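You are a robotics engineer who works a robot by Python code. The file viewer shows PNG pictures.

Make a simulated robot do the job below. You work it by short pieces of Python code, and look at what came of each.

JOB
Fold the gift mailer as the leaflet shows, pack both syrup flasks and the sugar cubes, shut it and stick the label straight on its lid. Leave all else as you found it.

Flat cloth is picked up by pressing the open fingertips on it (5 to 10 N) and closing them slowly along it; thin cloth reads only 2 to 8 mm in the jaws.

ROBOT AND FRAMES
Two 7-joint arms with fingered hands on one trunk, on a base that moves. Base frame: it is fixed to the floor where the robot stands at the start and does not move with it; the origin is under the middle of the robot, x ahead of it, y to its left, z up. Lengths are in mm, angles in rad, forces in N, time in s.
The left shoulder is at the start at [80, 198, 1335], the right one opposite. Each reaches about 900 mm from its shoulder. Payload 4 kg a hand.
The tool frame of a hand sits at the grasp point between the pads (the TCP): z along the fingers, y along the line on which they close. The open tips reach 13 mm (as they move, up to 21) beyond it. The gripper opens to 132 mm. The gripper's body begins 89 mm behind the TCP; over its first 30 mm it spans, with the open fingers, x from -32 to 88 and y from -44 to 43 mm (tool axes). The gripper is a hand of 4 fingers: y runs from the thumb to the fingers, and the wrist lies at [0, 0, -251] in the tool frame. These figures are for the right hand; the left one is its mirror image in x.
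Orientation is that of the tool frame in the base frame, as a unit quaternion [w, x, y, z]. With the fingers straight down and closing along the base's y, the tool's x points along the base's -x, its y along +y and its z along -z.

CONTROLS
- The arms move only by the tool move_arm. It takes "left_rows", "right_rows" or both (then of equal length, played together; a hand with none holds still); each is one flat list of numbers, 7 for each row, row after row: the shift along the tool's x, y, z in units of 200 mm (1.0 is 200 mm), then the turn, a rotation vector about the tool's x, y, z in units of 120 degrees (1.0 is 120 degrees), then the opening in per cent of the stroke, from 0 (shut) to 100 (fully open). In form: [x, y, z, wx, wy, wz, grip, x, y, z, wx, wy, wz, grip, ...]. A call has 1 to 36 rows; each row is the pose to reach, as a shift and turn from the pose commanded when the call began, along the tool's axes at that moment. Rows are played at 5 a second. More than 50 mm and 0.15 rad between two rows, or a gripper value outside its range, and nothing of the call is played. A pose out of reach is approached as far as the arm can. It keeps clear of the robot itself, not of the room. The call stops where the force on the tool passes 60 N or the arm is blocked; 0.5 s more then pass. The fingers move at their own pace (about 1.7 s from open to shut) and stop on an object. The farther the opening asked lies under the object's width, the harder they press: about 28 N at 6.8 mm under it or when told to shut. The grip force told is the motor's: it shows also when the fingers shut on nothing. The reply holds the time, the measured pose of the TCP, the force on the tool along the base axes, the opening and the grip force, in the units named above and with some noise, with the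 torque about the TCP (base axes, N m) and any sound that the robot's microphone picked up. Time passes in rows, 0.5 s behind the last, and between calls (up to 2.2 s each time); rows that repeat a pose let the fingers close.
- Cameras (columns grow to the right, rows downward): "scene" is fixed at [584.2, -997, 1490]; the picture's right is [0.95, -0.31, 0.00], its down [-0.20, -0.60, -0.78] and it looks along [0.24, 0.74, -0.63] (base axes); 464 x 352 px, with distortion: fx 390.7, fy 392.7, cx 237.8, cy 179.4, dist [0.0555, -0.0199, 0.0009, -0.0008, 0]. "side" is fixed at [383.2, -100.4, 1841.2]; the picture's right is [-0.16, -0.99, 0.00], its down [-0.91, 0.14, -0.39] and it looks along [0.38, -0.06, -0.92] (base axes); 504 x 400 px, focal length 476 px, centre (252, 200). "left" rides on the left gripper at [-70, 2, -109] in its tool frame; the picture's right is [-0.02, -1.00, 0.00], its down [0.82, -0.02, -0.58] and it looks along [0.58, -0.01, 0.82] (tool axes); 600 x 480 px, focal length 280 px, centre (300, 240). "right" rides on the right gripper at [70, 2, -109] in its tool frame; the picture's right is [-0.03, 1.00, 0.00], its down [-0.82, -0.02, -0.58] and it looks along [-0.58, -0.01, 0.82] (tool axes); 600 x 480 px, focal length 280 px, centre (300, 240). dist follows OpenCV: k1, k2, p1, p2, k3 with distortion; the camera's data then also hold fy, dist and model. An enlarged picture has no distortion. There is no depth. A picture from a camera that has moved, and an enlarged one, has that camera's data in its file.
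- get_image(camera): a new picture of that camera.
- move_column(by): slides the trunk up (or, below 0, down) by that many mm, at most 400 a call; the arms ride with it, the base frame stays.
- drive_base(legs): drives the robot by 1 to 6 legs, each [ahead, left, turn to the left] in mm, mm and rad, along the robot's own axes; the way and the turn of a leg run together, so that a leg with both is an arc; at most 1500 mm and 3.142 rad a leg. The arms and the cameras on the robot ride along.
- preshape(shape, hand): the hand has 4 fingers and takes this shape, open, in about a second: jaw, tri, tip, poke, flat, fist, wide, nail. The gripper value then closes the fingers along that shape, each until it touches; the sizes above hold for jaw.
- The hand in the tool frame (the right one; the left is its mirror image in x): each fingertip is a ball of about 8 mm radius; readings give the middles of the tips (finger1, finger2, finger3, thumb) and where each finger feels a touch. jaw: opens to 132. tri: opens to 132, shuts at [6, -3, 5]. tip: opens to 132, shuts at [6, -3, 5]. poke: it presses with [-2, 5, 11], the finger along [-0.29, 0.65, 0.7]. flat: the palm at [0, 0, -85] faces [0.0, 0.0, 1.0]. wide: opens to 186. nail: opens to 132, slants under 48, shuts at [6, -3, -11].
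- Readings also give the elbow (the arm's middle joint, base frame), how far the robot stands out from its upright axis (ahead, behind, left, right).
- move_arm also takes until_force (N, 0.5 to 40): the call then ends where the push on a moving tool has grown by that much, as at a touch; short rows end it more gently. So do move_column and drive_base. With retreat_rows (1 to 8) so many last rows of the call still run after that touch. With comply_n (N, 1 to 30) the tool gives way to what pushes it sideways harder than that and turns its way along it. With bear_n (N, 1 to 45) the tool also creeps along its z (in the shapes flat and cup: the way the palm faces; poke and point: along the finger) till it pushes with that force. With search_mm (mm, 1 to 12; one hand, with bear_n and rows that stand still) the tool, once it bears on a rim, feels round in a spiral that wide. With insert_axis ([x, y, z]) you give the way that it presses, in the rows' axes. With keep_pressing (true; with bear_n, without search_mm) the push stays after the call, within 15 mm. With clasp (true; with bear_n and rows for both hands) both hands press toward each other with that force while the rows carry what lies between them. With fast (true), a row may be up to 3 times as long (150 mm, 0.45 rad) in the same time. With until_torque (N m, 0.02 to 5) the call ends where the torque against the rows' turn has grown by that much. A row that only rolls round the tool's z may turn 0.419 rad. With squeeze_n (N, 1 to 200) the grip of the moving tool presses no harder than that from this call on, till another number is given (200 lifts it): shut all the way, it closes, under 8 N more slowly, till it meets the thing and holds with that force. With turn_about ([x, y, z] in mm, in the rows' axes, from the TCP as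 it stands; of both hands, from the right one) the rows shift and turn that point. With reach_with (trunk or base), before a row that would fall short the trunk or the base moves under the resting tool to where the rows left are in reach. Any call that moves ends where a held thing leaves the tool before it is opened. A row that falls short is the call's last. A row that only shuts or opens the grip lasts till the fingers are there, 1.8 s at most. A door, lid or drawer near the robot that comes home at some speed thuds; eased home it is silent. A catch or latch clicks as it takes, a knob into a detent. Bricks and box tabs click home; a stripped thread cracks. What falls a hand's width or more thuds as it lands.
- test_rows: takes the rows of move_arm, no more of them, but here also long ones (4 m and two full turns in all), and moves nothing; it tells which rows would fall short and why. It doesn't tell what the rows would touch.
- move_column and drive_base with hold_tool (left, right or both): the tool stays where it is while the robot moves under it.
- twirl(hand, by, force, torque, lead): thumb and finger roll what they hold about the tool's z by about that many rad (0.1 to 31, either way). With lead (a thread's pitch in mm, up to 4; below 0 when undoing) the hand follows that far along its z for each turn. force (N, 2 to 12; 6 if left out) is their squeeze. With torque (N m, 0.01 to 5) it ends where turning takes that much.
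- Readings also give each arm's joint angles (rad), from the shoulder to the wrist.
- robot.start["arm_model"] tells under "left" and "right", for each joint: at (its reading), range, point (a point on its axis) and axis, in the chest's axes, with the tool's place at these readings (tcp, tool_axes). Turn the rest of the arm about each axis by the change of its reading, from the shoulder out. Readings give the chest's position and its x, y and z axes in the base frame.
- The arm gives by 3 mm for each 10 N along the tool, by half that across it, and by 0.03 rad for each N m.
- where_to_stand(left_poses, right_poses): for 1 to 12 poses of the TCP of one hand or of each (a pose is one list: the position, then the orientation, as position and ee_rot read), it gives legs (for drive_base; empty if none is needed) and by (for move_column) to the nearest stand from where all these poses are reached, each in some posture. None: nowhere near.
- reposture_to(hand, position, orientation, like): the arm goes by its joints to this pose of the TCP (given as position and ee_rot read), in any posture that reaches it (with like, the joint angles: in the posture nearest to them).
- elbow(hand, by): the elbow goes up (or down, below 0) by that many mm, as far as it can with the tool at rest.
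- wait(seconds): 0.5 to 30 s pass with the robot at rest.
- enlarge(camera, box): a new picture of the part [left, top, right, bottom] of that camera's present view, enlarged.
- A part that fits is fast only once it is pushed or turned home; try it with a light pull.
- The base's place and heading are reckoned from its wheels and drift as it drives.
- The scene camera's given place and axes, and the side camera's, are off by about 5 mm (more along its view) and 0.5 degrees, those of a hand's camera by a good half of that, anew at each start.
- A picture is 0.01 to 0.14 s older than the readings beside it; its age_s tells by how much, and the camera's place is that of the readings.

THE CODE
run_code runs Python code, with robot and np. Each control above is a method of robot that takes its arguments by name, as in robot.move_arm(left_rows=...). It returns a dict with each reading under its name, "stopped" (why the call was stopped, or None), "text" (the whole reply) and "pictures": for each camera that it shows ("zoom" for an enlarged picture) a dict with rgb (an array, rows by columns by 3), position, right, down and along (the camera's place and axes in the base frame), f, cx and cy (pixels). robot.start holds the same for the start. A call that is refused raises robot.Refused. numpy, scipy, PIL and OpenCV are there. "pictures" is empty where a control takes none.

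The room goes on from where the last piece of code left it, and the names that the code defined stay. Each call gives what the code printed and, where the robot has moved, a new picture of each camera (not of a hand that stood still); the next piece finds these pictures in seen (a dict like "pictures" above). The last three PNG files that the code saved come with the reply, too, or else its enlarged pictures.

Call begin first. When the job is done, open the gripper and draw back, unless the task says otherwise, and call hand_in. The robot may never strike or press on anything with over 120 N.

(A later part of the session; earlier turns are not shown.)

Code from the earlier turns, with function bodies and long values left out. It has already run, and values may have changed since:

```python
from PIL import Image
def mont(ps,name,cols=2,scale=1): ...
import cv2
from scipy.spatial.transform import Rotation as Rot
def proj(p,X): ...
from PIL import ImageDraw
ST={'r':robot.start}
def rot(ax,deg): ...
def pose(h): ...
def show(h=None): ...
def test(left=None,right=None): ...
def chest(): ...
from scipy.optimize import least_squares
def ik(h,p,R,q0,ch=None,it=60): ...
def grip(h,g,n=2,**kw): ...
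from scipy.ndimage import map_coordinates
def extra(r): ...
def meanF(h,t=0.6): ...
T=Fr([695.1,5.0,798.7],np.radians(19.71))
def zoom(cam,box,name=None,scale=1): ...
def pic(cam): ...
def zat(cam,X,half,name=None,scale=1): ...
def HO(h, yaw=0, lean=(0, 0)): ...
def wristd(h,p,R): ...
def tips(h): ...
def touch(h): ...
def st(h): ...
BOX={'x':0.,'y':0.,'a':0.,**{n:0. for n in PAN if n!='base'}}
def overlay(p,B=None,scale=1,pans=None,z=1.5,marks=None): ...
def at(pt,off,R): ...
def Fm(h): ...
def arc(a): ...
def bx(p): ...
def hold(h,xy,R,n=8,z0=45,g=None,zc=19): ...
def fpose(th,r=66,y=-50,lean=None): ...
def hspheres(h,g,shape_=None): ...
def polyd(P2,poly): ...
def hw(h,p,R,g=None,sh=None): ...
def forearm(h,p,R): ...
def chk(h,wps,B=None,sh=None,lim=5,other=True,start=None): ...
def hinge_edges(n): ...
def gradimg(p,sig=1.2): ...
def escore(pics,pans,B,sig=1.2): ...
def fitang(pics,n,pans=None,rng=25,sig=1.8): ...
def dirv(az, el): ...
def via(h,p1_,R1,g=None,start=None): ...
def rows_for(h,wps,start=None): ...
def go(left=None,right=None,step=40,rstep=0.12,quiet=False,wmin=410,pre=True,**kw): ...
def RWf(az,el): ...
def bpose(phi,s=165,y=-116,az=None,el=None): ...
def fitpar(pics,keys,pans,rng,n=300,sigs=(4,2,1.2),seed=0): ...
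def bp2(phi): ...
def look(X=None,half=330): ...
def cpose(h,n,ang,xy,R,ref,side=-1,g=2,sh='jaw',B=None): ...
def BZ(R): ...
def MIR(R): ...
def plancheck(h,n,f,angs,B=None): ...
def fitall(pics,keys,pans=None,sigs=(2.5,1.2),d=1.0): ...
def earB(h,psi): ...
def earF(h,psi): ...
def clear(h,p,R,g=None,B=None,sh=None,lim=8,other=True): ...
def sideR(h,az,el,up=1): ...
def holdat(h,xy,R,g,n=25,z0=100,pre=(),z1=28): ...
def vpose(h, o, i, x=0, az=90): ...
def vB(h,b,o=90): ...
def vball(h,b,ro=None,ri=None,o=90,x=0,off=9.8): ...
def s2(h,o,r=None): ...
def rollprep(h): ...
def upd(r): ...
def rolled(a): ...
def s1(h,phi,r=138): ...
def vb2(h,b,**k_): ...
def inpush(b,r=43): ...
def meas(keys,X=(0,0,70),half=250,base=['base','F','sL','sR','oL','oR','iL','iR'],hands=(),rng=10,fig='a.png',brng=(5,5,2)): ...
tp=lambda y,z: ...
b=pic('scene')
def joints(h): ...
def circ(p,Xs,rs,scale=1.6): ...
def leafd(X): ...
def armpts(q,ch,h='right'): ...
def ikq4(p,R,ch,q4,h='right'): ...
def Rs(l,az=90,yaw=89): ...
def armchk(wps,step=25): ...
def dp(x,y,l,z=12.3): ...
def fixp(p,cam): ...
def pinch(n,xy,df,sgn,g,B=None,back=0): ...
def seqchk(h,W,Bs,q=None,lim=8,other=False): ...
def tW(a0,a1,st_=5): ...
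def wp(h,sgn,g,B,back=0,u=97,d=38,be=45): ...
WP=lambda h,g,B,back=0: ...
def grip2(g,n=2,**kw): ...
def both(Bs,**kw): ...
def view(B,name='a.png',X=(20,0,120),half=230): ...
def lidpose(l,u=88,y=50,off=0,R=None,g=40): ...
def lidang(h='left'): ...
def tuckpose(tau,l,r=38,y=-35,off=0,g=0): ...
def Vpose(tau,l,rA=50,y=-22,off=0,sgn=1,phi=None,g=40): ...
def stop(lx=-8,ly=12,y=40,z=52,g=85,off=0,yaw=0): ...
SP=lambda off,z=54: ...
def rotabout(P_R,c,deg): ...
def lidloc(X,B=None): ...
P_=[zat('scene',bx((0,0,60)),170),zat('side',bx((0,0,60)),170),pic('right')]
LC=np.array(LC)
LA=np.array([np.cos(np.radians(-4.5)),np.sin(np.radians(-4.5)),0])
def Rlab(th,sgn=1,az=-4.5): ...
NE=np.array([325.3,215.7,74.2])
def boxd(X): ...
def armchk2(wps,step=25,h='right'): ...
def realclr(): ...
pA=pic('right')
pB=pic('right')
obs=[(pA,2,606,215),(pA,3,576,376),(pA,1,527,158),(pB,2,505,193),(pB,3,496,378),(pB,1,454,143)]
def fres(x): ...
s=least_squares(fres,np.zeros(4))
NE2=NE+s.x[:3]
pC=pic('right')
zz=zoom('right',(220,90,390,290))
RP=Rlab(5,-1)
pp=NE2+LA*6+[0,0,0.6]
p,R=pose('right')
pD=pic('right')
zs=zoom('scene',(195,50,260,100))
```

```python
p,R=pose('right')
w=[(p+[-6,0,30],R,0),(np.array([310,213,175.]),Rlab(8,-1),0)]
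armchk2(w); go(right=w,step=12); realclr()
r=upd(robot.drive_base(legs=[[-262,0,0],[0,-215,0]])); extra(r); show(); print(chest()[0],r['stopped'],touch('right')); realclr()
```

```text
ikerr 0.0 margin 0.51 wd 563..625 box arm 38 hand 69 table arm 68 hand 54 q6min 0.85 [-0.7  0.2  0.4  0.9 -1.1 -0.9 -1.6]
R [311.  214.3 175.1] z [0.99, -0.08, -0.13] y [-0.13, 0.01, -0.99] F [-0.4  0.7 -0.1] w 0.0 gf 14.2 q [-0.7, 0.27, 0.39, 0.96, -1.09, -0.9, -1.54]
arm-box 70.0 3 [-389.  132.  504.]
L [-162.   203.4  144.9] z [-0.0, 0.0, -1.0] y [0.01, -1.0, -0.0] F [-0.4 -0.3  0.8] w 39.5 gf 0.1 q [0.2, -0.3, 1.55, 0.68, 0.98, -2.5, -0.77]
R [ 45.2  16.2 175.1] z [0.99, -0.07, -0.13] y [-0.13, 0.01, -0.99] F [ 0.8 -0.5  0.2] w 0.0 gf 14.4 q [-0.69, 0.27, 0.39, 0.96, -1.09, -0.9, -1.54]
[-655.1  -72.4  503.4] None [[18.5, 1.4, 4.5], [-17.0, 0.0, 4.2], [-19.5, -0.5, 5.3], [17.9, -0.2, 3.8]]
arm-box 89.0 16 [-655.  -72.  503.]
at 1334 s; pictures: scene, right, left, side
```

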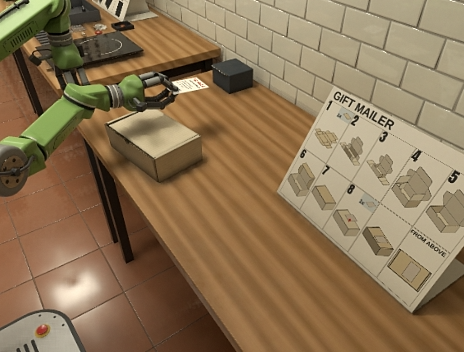

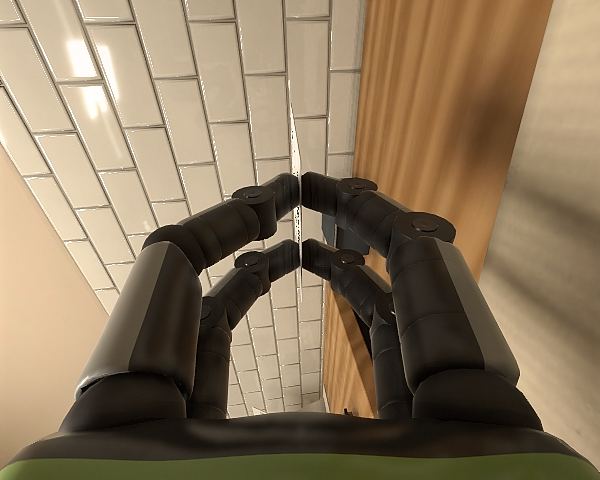

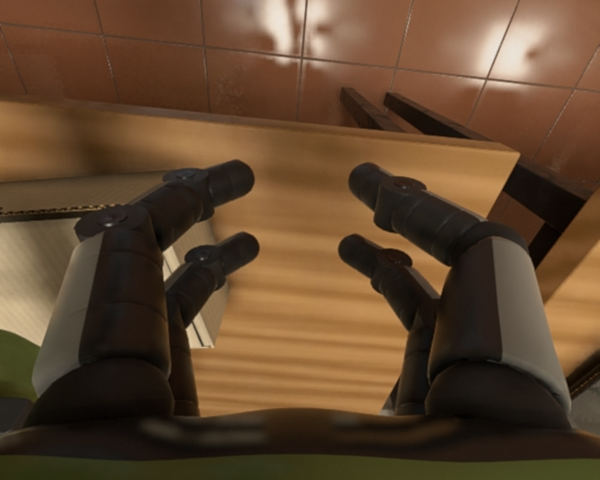

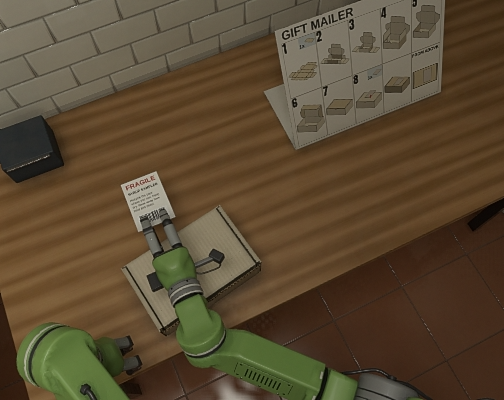

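```python
def edgepts(p,A,B,n=24,w=6,t0=0.08,t1=0.92,inner=None,pol=1):
    g=np.asarray(p['rgb']).astype(float).mean(2); g=cv2.GaussianBlur(g,(0,0),0.8); out=[]
    a,b=proj(p,T.w(np.array([A,B]))); d=(b-a)/np.linalg.norm(b-a); nn=np.array([-d[1],d[0]])
    if inner is not None and (proj(p,T.w(inner))[0]-a)@nn<0: nn=-nn
    for t in np.linspace(t0,t1,n):
        c=proj(p,T.w(np.array(A)*(1-t)+np.array(B)*t))[0]; s_=np.arange(-w,w+.01,0.25); q=c+s_[:,None]*nn
        if (q<1).any() or (q[:,0]>g.shape[1]-2).any() or (q[:,1]>g.shape[0]-2).any(): continue
        gr=np.gradient(map_coordinates(g,[q[:,1],q[:,0]],order=1))*pol*4; i=gr.argmax()
        if gr[i]>3 and 2<i<len(gr)-3:
            ww=np.maximum(gr[max(0,i-6):i+7]-gr[i]*0.5,0); out.append(c+nn*(ww@s_[max(0,i-6):i+7])/ww.sum())
    return np.array(out)
LW,LLn=75.3,113.
def labc(x):
    R=rot('z',x[3])@rot('y',x[4])@rot('x',x[5]); return np.array([[1,1,0],[1,-1,0],[-1,-1,0],[-1,1,0]])*[LLn/2,LW/2,0]@R.T+x[:3]
def fitlab(P_,x0,free=(0,1,2,3,4,5),ws=(14,6,4),edges=((0,1,.05,.95),(1,2,.03,.8),(0,3,.03,.8))):
    x=np.array(x0,float); free=list(free)
    for w_ in ws:
        C=labc(x); ob=[(p,i,j,edgepts(p,C[i],C[j],w=w_,t0=t0,t1=t1,inner=C.mean(0))) for p in P_ for i,j,t0,t1 in edges]
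        def f(y):
            z=x.copy(); z[free]=y; C=labc(z); o=[]
            for p,i,j,E in ob:
                if len(E)==0: continue
                a,b=proj(p,T.w(C[[i,j]])); d=(b-a)/np.linalg.norm(b-a); o.append((E-a)@np.array([-d[1],d[0]]))
            return np.concatenate(o)
        s_=least_squares(f,x[free],loss='soft_l1',f_scale=0.5); x[free]=s_.x
    print('label',x.round(2),'rms',np.sqrt(np.median(s_.fun**2)).round(2),len(s_.fun)); return x
def drawq(p,Cs,scale=1):
    I=Image.fromarray(np.asarray(p['rgb']).astype(np.uint8)); I=I.resize((int(I.width*scale),int(I.height*scale)),Image.LANCZOS); d=ImageDraw.Draw(I,'RGBA')
    for C,col in zip(Cs,((255,0,0,200),(0,255,255,200),(0,255,0,200))):
        q=(proj(p,T.w(C))+.5)*scale-.5; d.line([tuple(a) for a in q]+[tuple(q[0])],fill=col)
    return np.array(I)
p,R=pose('right'); c0_=p+R[:,2]*52
zs=zat('side',c0_,110); zc=zat('scene',c0_,110)
x0=np.r_[c0_+[-4,3,0],-4.5,5,0]
xl=fitlab([zs,zc],x0,ws=(22,10,5,4))
print('rel to TCP',(R.T@(xl[:3]-p)).round(1),'hand pitch',np.degrees(np.arcsin(-R[2,2])).round(1),'az',np.degrees(np.arctan2(R[1,2],R[0,2])).round(1))
mont([drawq(zs,[labc(xl)],1.6),drawq(zc,[labc(xl)],1.6)],'a.png',2)
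```

```text
label [ 91.   13.1 169.   -3.8   4.6   1.1] rms 0.13 142
rel to TCP [-0.1 -0.1 46.3] hand pitch 7.8 az -4.0
at 1334 s; pictures: a.png
```

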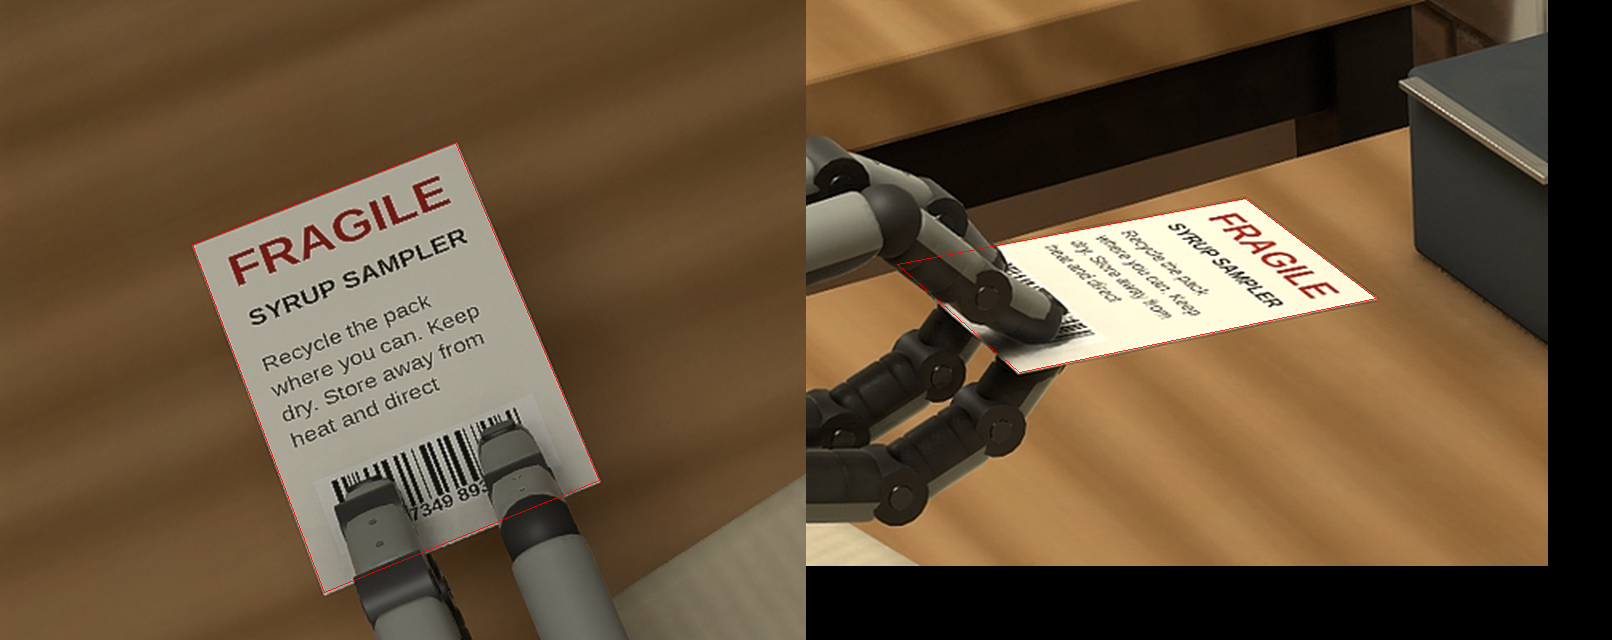

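```python
def fitlid(P_,x0,dims=(219.,151.),**kw):
    global LW,LLn
    k=(LW,LLn); LW,LLn=dims
    try: x=fitlab(P_,x0,edges=((0,1,.05,.95),(1,2,.08,.92),(0,3,.08,.92),(2,3,.05,.95)),**kw); C=labc(x)
    finally: LW,LLn=k
    return x,C
x0=np.r_[bx((6,0,83)),6,-1,0]
xd,CL=fitlid([P_[1]],x0,free=(0,1,3),ws=(8,5,3))
zs=zat('side',bx((0,0,80)),180); zc=zat('scene',bx((0,0,80)),170)
xd2,CL2=fitlid([zs],xd,free=(0,1,3),ws=(4,3))
mont([drawq(P_[1],[CL],1.8),drawq(zs,[CL2],1.8),drawq(zc,[CL2],1.8)],'a.png',2)
```

```text
label [-41.2  -6.7  83.    6.6  -1.    0. ] rms 0.29 96
label [-41.2  -6.6  83.    6.6  -1.    0. ] rms 0.25 84
at 1334 s; pictures: a.png
```

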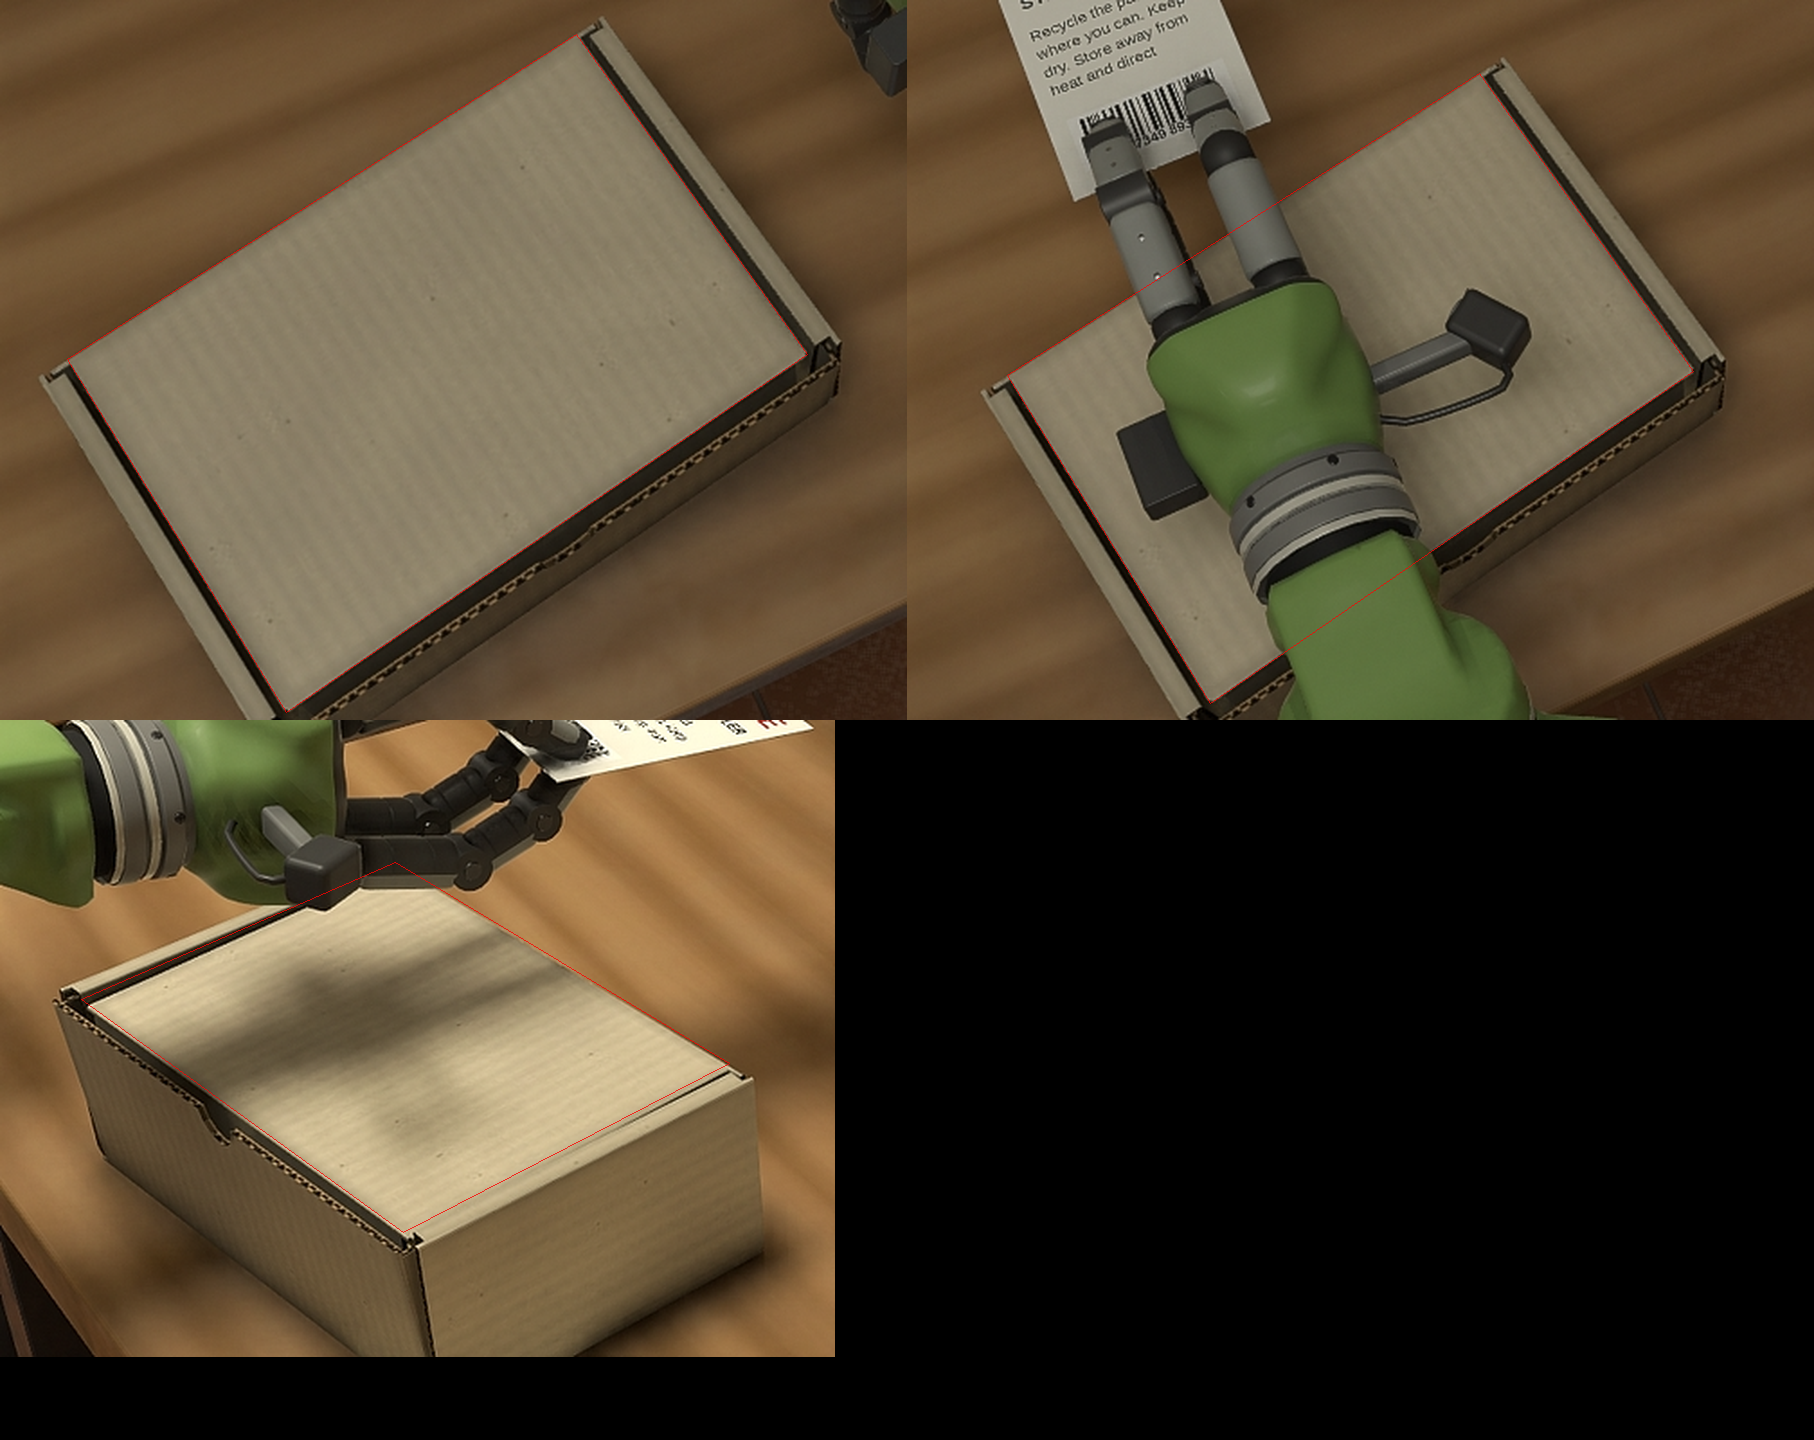

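```python
def fitlid2(P_,x0,free,ws):
    global LW,LLn
    k=(LW,LLn); LW,LLn=219.,151.
    try: x=fitlab(P_,x0,free=free,ws=ws,edges=((0,1,.3,.95),(0,3,.4,.92),(2,3,.05,.95))); C=labc(x)
    finally: LW,LLn=k
    return x,C
xd3,CL3=fitlid2([zs,zc],np.r_[xd2[:2]+[1,0],80.5,xd2[3:]],(0,1,2,3,4),(5,3))
LID=xd3.copy(); Rd=rot('z',LID[3])@rot('y',LID[4])
TG=LID[:3]+Rd@np.array([-2.0,-19.7,0.4]); FE=TG+Rd@np.array([56.5,0,0]); print('target',TG.round(1),'far edge',FE.round(1))
xt=np.r_[TG,LID[3:5],0]
p,R=pose('right'); Rl_=rot('z',xl[3])@rot('y',xl[4])@rot('x',xl[5])
FEh=R.T@(xl[:3]+Rl_@np.array([56.5,0,0])-p); RLh=R.T@Rl_      # label far-edge point (camera frame) in the tool frame
OFF=np.array([5.5,0,2.5]); FEh=FEh+R.T@OFF; print(FEh.round(1))
BOX.update(x=float(LID[0]+OFF[0]-6.8),y=float(LID[1]-0.8),a=float(LID[3]),lid=94,B=87)
def holdpose(tilt,h=0,d=(0,0),dyaw=0,roll=0):
    Rw=rot('z',LID[3]+dyaw)@rot('y',tilt)@rot('x',roll); Rt=Rw@RLh.T
    return (FE+OFF+[d[0],d[1],h]-Rt@FEh,Rt,0)
for t in (17,19,21,23):
    hp=holdpose(t); print(t,hp[0].round(),clear('right',*hp,lim=12),round(wristd('right',*hp[:2])),np.round(ik('right',*hp[:2],ST['r']['right_joint angles'])[0],2))
mont([drawq(zs,[CL3,labc(xt)],1.5),drawq(zc,[CL3,labc(xt)],1.6)],'a.png',2)
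```

```text
label [-40.3  -6.2  80.1   6.6  -1.4   0. ] rms 0.15 122
target [-40.1 -26.   80.5] far edge [ 16.  -19.5  81.9]
[ -0.7  -6.4 107.9]
17 [-81. -32. 115.] {'F': (0, 'mid+'), 'lid': (3, 'mid+'), 'tuck': (3, 'mid+')} 529 [-0.7 -0.3  0.7  1.4 -0.6 -0.9 -2. ]
19 [-80. -32. 119.] {'F': (5, 'mid+'), 'lid': (8, 'mid+'), 'tuck': (8, 'mid+')} 524 [-0.7 -0.3  0.7  1.4 -0.6 -0.9 -2.1]
21 [-79. -31. 123.] {'F': (10, 'mid+')} 519 [-0.7 -0.3  0.8  1.4 -0.5 -0.9 -2.1]
23 [-77. -31. 126.] {} 516 [-0.7 -0.3  0.8  1.4 -0.4 -1.  -2.1]
at 1334 s; pictures: a.png
```

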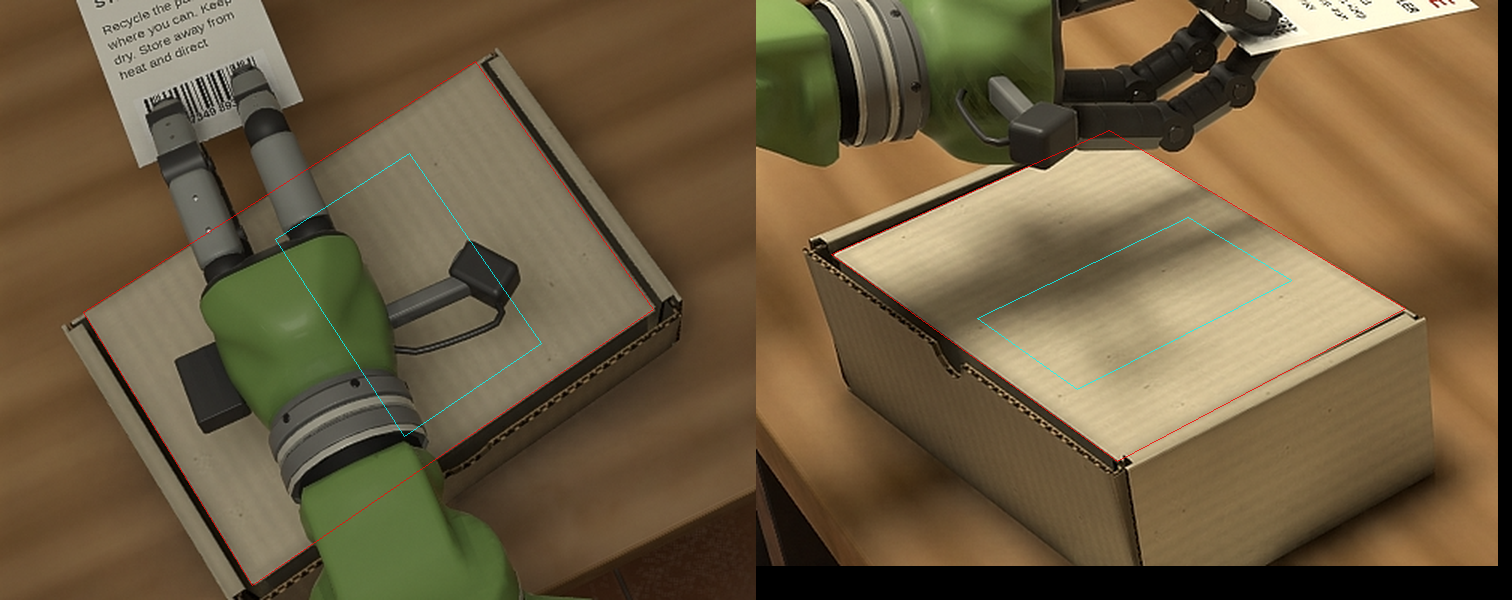

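```python
w=[holdpose(12,55),holdpose(19.5,25),holdpose(19.5,12)]
chk('right',w,lim=10); armchk2(w); go(right=w,step=15,rstep=0.06); go(right=w[-1],quiet=True)
def measlab(x0=None,ws=(10,5,3),fig='a.png',edges=((0,1,.05,.95),(1,2,.03,.75),(0,3,.03,.75)),free=(0,1,2,3,4,5)):
    if x0 is None:
        p,R=pose('right'); Rw=R@RLh; c=p+R@FEh-OFF-Rw@np.array([56.5,0,0]); e=Rot.from_matrix(Rw).as_euler('ZYX',degrees=True); x0=np.r_[c,e]
    zs=zat('side',TG+[0,0,10],120); zc=zat('scene',TG+[0,0,10],110)
    x=fitlab([zs,zc],x0,ws=ws,edges=edges,free=free); C=labc(x); fe=(C[:2]-FE)@Rd
    print('far corners in lid frame',fe.round(1).tolist(),'mid',fe.mean(0).round(1),'dyaw',(x[3]-LID[3]).round(2),'centre',((x[:3]-TG)@Rd).round(1))
    if fig: mont([drawq(zs,[C,labc(xt),CL3],1.6),drawq(zc,[C,labc(xt),CL3],1.8)],fig,2)
    return x,fe
x1,fe=measlab()
```

```text
ikerr 0.0 margin 0.76 wd 431..542 box arm 103 hand 14 table arm 135 hand 100 q6min 0.86 [-0.7 -0.4  0.8  1.4 -0.5 -0.9 -2.1]
R [-79.6 -32.9 133.2] z [0.92, 0.1, -0.38] y [-0.38, -0.06, -0.92] F [-0.3 -0.3 -0.1] w 0.0 gf 13.8 q [-0.68, -0.37, 0.76, 1.38, -0.5, -0.94, -2.1]
label [-35.5 -25.3 113.1   6.6  19.9  -0. ] rms 0.22 139
far corners in lid frame [[1.6, 37.8, 12.0], [1.6, -37.5, 12.0]] mid [ 1.6  0.2 12. ] dyaw -0.02 centre [ 5.4  0.2 32.5]
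at 1338 s; pictures: scene, right, side, a.png
```

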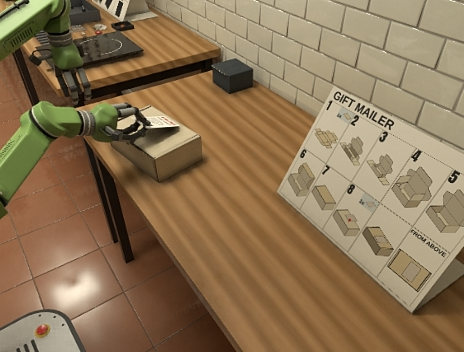

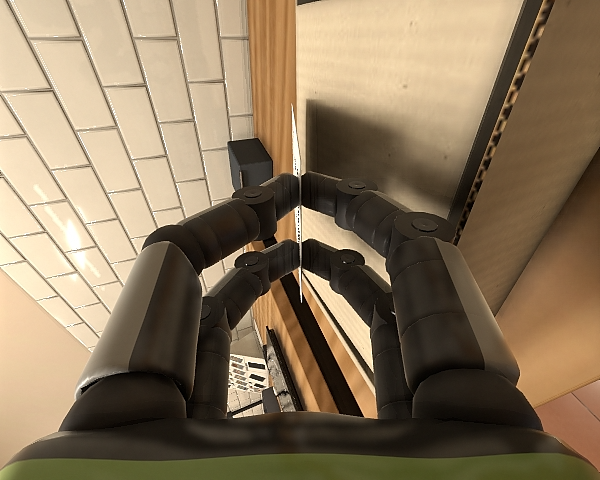

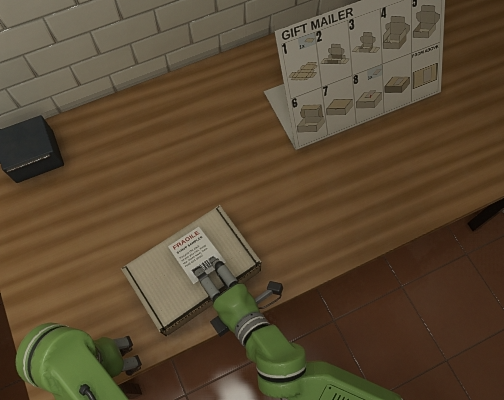

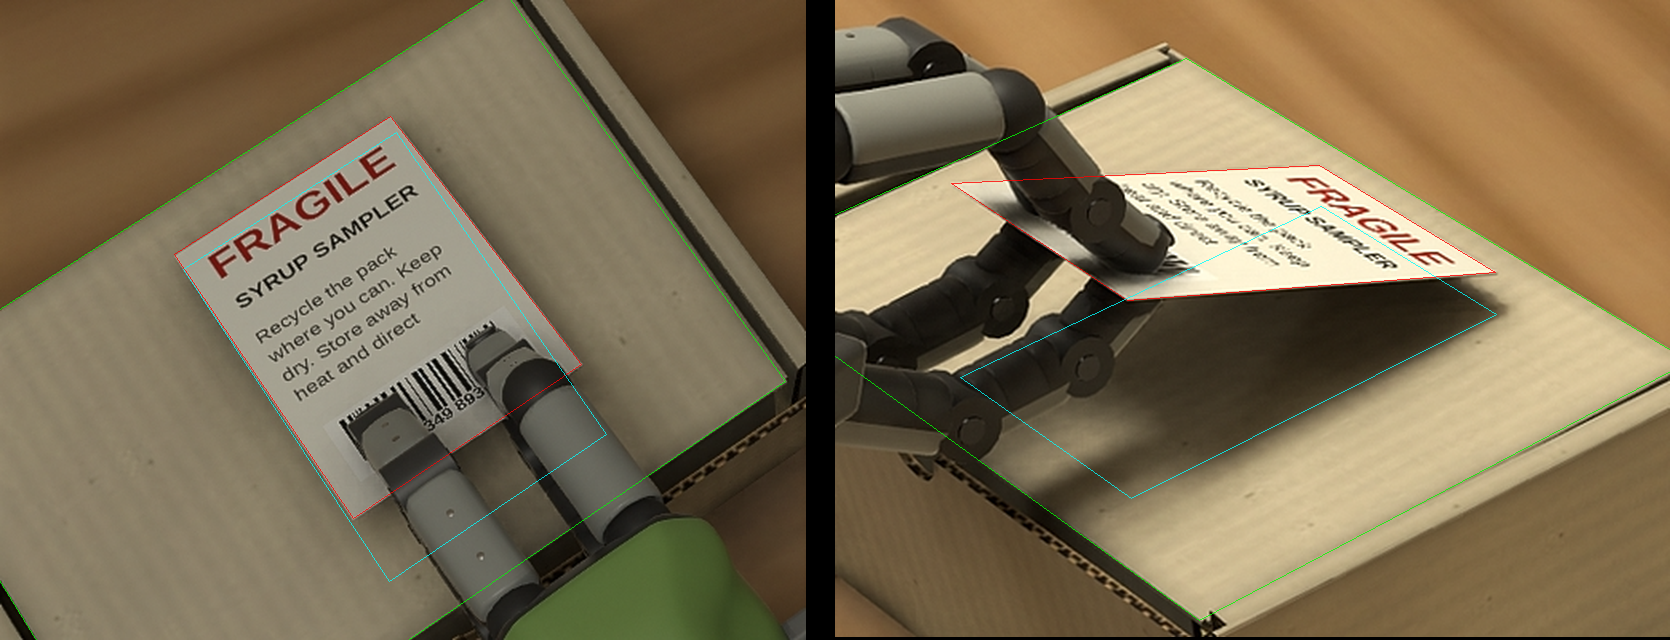

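```python
FEr=FE+OFF   # robot frame
def relpose(tilt,pitch,g,back=0):
    Rw=rot('z',LID[3])@rot('y',tilt); ball=FEr+Rw@np.array([-102.5,0,-8.4])+rot('z',LID[3])@np.array([-back,0,0])
    Rt=rot('z',LID[3])@rot('y',pitch-3.2)@RLh.T
    return (at(ball,(0,(1.32*g)/2+8,5),Rt),Rt,g)
RLp=rot('z',LID[3])@HO('left',180,(-8,0))
def pinpose(h,s_=9,g=24): return (at(FEr+rot('z',LID[3])@np.array([-s_+2.5,0,h+8.6+s_*0.35]),(18,0,5),RLp),RLp,g)
pn=pinpose(0); print(pn[0].round(),np.linalg.norm(pn[0]-251*pn[1][:,2]-joints('left')[1]).round(),clear('left',*pn,lim=12,other=(*holdpose(19.5)[:2],)))
for a in ((17,23,8),(14,27,22),(11,32,36),(9.5,34,42),(9.5,34,42,20),(9.5,34,42,45)):
    rp=relpose(*a); print(a,rp[0].round(),clear('right',*rp,lim=12,other=pn),round(wristd('right',*rp[:2])))
w=[(np.array([-40,215,150.]),HO('left',0),24)]; w+=via('left',(10,190,150),RLp,24,start=w[0][:2])+[(pinpose(45)[0]+[12,60,0],RLp,24),pinpose(40)]
chk('left',w,lim=12); test(left=w)
```

```text
[ 32. -18. 104.] 611.0 {'B': (11, 'dist-'), 'lid': (4, 'dist+')}
(17, 23, 8) [-78. -31. 120.] {'F': (3, 'mid+'), 'lid': (4, 'mid+'), 'tuck': (4, 'mid+')} 524
(14, 27, 22) [-74. -30. 123.] {'F': (3, 'mid+'), 'lid': (1, 'mid+'), 'tuck': (2, 'mid+'), 'other': (18, 'wrist', 'arm')} 520
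(11, 32, 36) [-68. -29. 125.] {'F': (5, 'mid+'), 'lid': (-1, 'mid+'), 'tuck': (1, 'mid+'), 'other': (6, 'wrist', 'arm')} 520
(9.5, 34, 42) [-65. -29. 125.] {'F': (5, 'mid+'), 'lid': (-2, 'mid+'), 'tuck': (1, 'mid+'), 'other': (3, 'wrist', 'arm')} 522
(9.5, 34, 42, 20) [-85. -31. 125.] {'F': (-4, 'mid+'), 'lid': (1, 'dist+'), 'tuck': (1, 'dist+'), 'other': (2, 'wrist', 'arm')} 507
(9.5, 34, 42, 45) [-109.  -34.  125.] {'F': (3, 'dist+'), 'other': (5, 'wrist', 'arm')} 490
every row is in reach
left fingertips at the last pose, as now bent (base frame): [[736.0, 32.0, 939.0], [704.0, 16.0, 935.0], [729.0, -34.0, 935.0], [762.0, -18.0, 940.0]]
at 1338 s; pictures: scene, side
```

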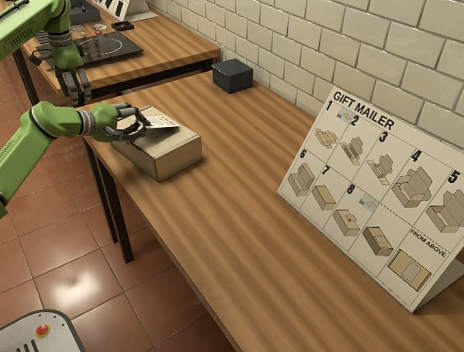

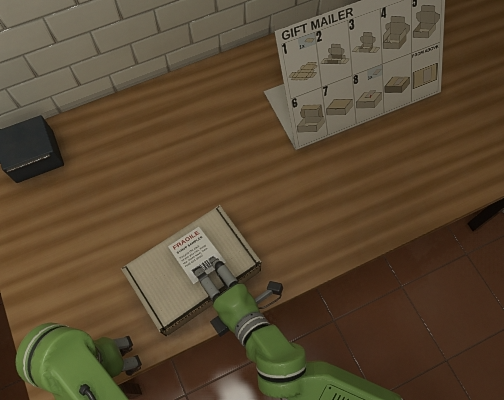

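```python
go(right=holdpose(19.5,22),quiet=True)
r=upd(robot.drive_base(legs=[[15,75,0]],hold_tool='right')); extra(r); show(); print(chest()[0])
x1,fe=measlab()
pn=pinpose(0); print(pn[0].round(),np.linalg.norm(pn[0]-251*pn[1][:,2]-joints('left')[1]).round(),clear('left',*pn,lim=12,other=(*holdpose(19.5)[:2],)))
for a in ((17.5,24,8),(15.5,28,24),(13,32,40),(12,34,50),(12,34,50,20),(12,34,50,45)):
    rp=relpose(*a); print(a,rp[0].round(),clear('right',*rp,lim=12,other=pn),round(wristd('right',*rp[:2])),np.round(ik('right',*rp[:2],ST['r']['right_joint angles'])[0],2))
```

```text
L [-145.   275.4  144. ] z [-0.0, 0.0, -1.0] y [0.01, -1.0, -0.0] F [ 0.  -0.5 -0.9] w 39.5 gf 0.0 q [0.2, -0.29, 1.54, 0.67, 0.98, -2.5, -0.77]
R [-80.4 -34.7 141.2] z [0.92, 0.09, -0.38] y [-0.38, -0.06, -0.92] F [0.3 0.8 0.1] w 0.0 gf 13.9 q [-0.52, -0.58, 0.82, 1.55, -0.36, -0.85, -2.32]
[-639.    -0.8  504.2]
label [-36.6 -29.6 122.    6.   20.   -0.1] rms 0.26 139
far corners in lid frame [[0.6, 33.2, 20.8], [-0.2, -42.1, 21.0]] mid [ 0.2 -4.5 20.9] dyaw -0.6 centre [ 4.1 -3.9 41.5]
[ 32. -18. 104.] 616.0 {'B': (11, 'dist-'), 'lid': (4, 'dist+')}
(17.5, 24, 8) [-77. -31. 121.] {'F': (5, 'mid+'), 'lid': (5, 'mid+'), 'tuck': (6, 'mid+')} 482 [-0.5 -0.5  0.7  1.6 -0.3 -0.8 -2.3]
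(15.5, 28, 24) [-72. -30. 127.] {'F': (7, 'mid+'), 'lid': (4, 'mid+'), 'tuck': (6, 'mid+')} 477 [-0.5 -0.5  0.7  1.6 -0.2 -1.  -2.4]
(13, 32, 40) [-66. -29. 131.] {'F': (9, 'mid+'), 'lid': (3, 'mid+'), 'tuck': (5, 'mid+'), 'other': (18, 'mid-', 'back')} 476 [-0.5 -0.4  0.8  1.5 -0.1 -1.1 -2.4]
(12, 34, 50) [-61. -28. 134.] {'F': (11, 'mid+'), 'lid': (4, 'mid+'), 'tuck': (6, 'mid+'), 'other': (9, 'mid-', 'back')} 477 [-0.5 -0.4  0.8  1.5 -0.  -1.2 -2.4]
(12, 34, 50, 20) [-81. -31. 134.] {'F': (2, 'mid+'), 'lid': (6, 'dist+'), 'tuck': (6, 'dist+'), 'other': (21, 'mid-', 'back')} 462 [-0.5 -0.5  0.8  1.6 -0.1 -1.2 -2.4]
(12, 34, 50, 45) [-106.  -33.  134.] {'F': (6, 'dist+')} 443 [-0.5 -0.5  0.7  1.7 -0.1 -1.2 -2.4]
at 1341 s; pictures: scene, right, left, side, a.png
```

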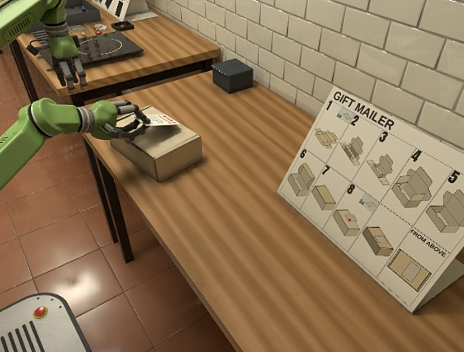

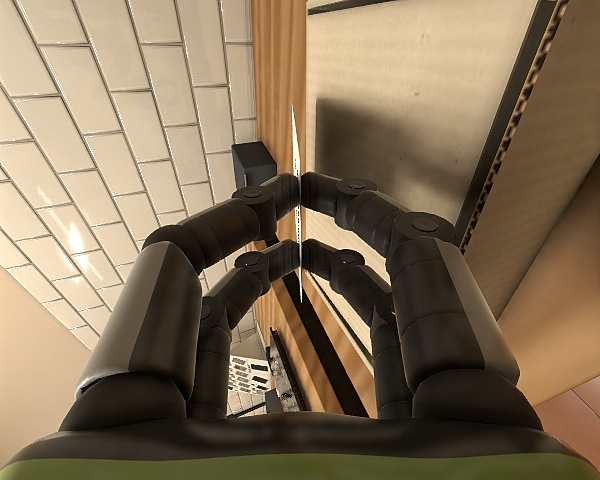

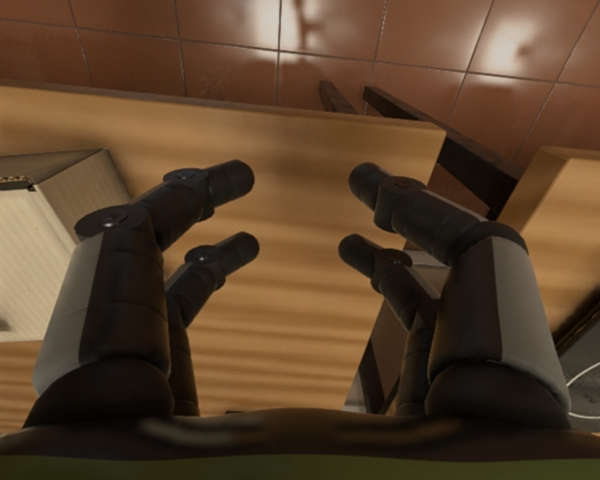

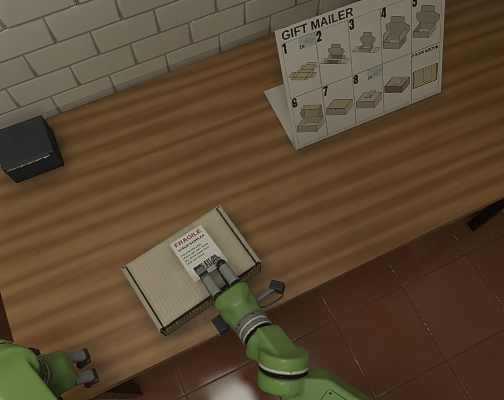

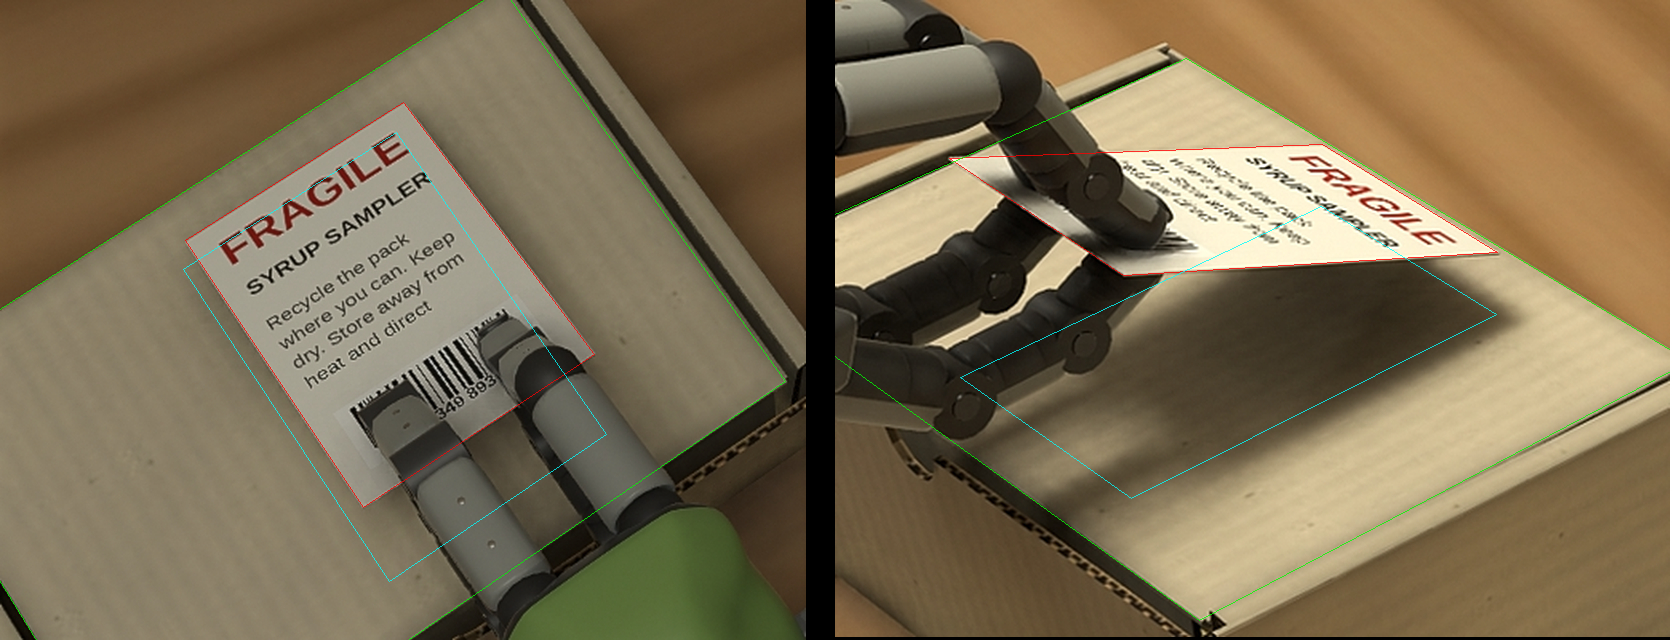

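```python
show()
print(LID,TG,FE,FEr,OFF,BOX)
```

```text
L [-145.   275.4  144. ] z [-0.0, 0.0, -1.0] y [0.01, -1.0, -0.0] F [ 0.  -0.5 -0.9] w 39.5 gf 0.0 q [0.2, -0.29, 1.54, 0.67, 0.98, -2.5, -0.77]
R [-80.4 -34.7 141.2] z [0.92, 0.09, -0.38] y [-0.38, -0.06, -0.92] F [0.3 0.8 0.1] w 0.0 gf 13.9 q [-0.52, -0.58, 0.82, 1.55, -0.36, -0.85, -2.32]
[-40.3  -6.2  80.1   6.6  -1.4   0. ] [-40.1 -26.   80.5] [ 16.  -19.5  81.9] [ 21.5 -19.5  84.4] [5.5 0.  2.5] {'x': -41.63306100855596, 'y': -7.006082636057248, 'a': 6.578423884171913, 'F': 87, 'B': 87, 'lid': 94, 'tuck': 86, 'eFL': 90, 'eBL': 90, 'wL': 90, 'oL': 90, 'sL': 90, 'iL': 90, 'eFR': 90, 'eBR': 90, 'wR': 90, 'oR': 90, 'sR': 90, 'iR': 90}
at 1341 s; pictures: none, as the robot has not moved
```

```python
x,fe=measlab()
a=robot.get_image('side'); b=robot.get_image('scene')
from PIL import Image
Image.fromarray(a['pictures']['side']['rgb']).resize((1008,800),Image.LANCZOS).save('b.png')
Image.fromarray(b['pictures']['scene']['rgb']).resize((928,704),Image.LANCZOS).save('c.png')
```

```text
label [-36.6 -29.6 122.    6.   20.   -0.1] rms 0.26 139
far corners in lid frame [[0.6, 33.2, 20.8], [-0.2, -42.1, 21.0]] mid [ 0.2 -4.5 20.9] dyaw -0.6 centre [ 4.1 -3.9 41.5]
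Traceback (most recent call last):
  File "code204", line 2, in <module>
    a=robot.get_image('side'); b=robot.get_image('scene')
TypeError: Robot.__getattr__.<locals>.call() takes 0 positional arguments but 1 was given
at 1341 s; pictures: a.png
```

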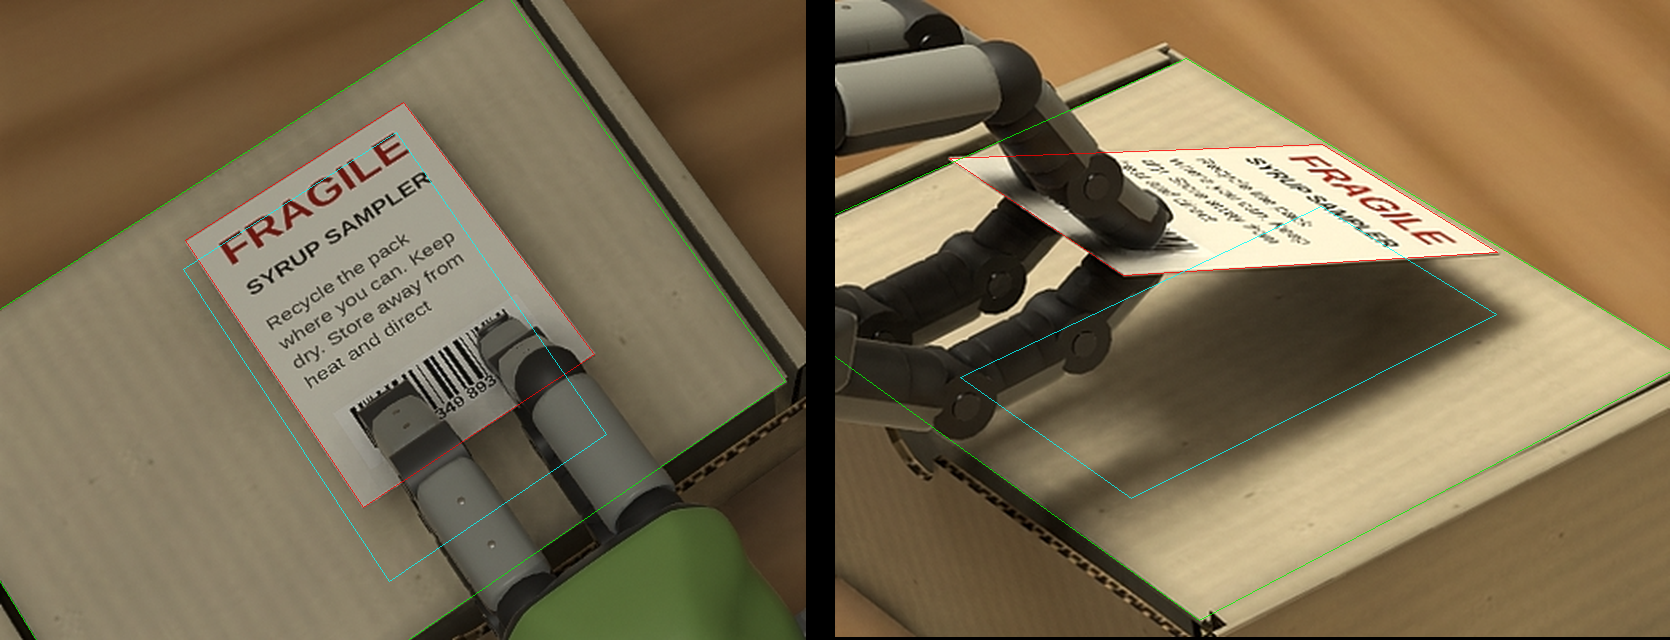

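```python
a=robot.get_image(camera='side'); b=robot.get_image(camera='scene')
Image.fromarray(a['pictures']['side']['rgb']).resize((1008,800),Image.LANCZOS).save('b.png')
Image.fromarray(b['pictures']['scene']['rgb']).resize((928,704),Image.LANCZOS).save('c.png')
print(holdpose(20,21)[0], pose('right')[0])
print(pinpose(40)[0])
w=[((-40,215,150),HO('left',0),24)]
w+=via('left',(10,190,150),RLp,24,start=(np.array(w[0][0],float),w[0][1]))
w+=[(pinpose(45)[0]+[12,60,0],RLp,24), pinpose(40)]
print(chk('left',w,BOX,lim=8))
```

```text
[-79.5 -31.5 141.8] [-80.4 -34.7 141.2]
[ 32.1 -18.3 143.6]
True
at 1341 s; pictures: b.png, c.png
```

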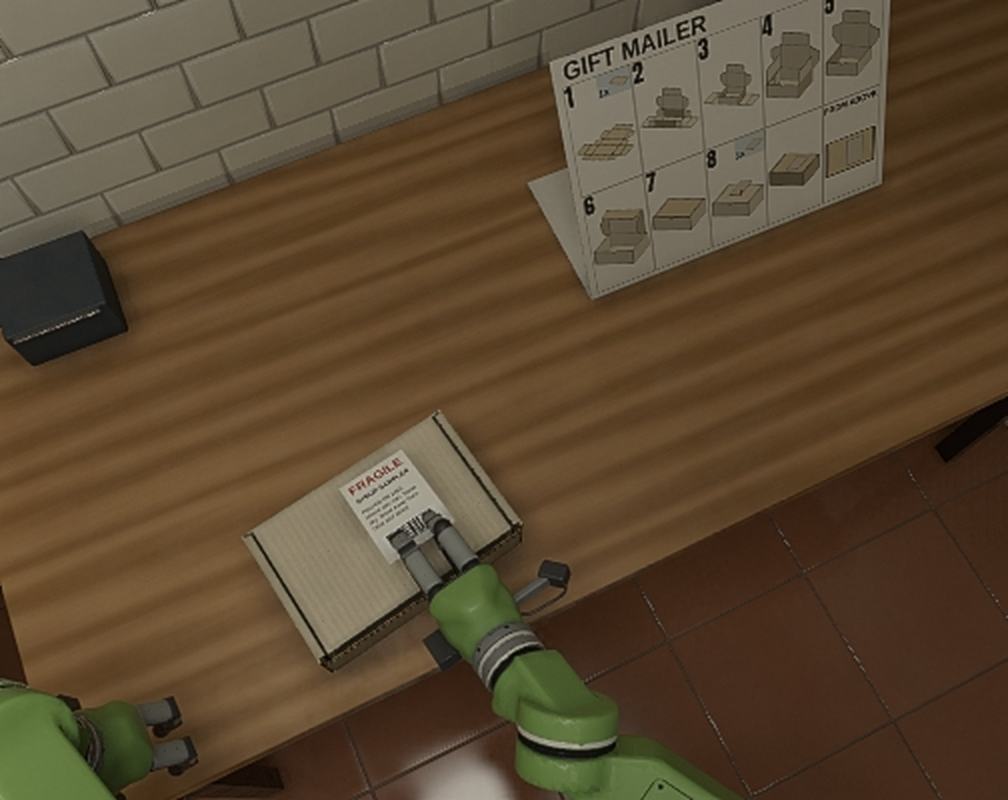

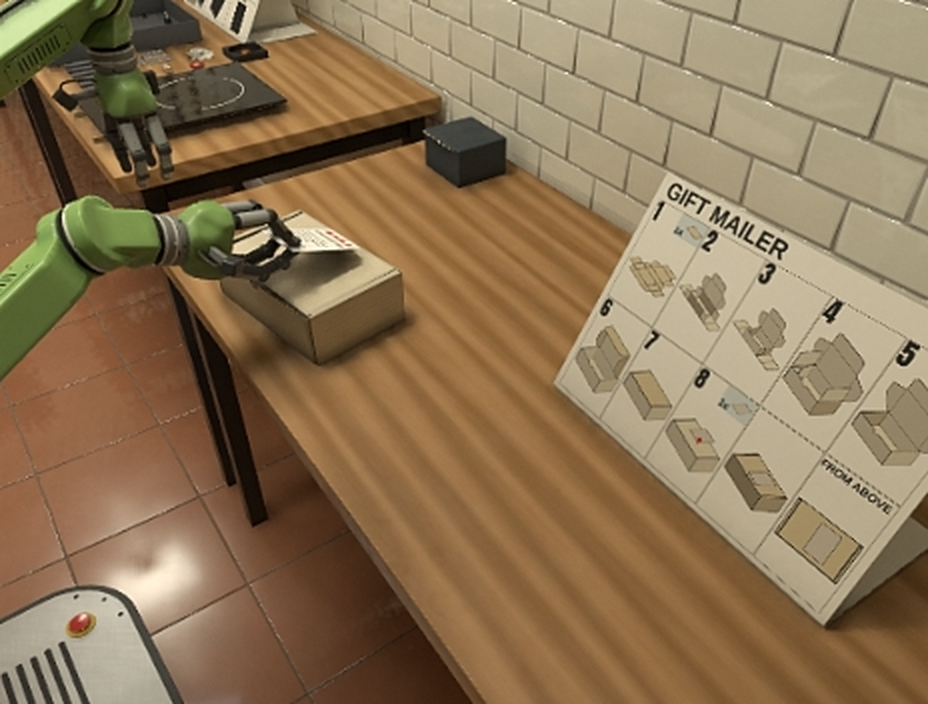

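```python
D=[-1,1.3]; DY=0.5
go(right=holdpose(19.5,14,D,DY),step=4)
x,fe=measlab()
print(holdpose(19.5,14,D,DY)[0])
```

```text
R [-79.5 -32.6 133.4] z [0.91, 0.11, -0.39] y [-0.38, -0.07, -0.92] F [-0.7  1.   0.8] w 0.0 gf 14.0 q [-0.52, -0.58, 0.81, 1.53, -0.36, -0.82, -2.34]
label [-36.5 -25.  114.2   7.   20.2  -0.2] rms 0.22 138
far corners in lid frame [[0.2, 38.6, 12.7], [0.9, -36.7, 12.9]] mid [ 0.5  1.  12.8] dyaw 0.44 centre [ 4.5  0.6 33.7]
[-80.7 -31.1 133.9]
at 1342 s; pictures: scene, right, side, a.png
```

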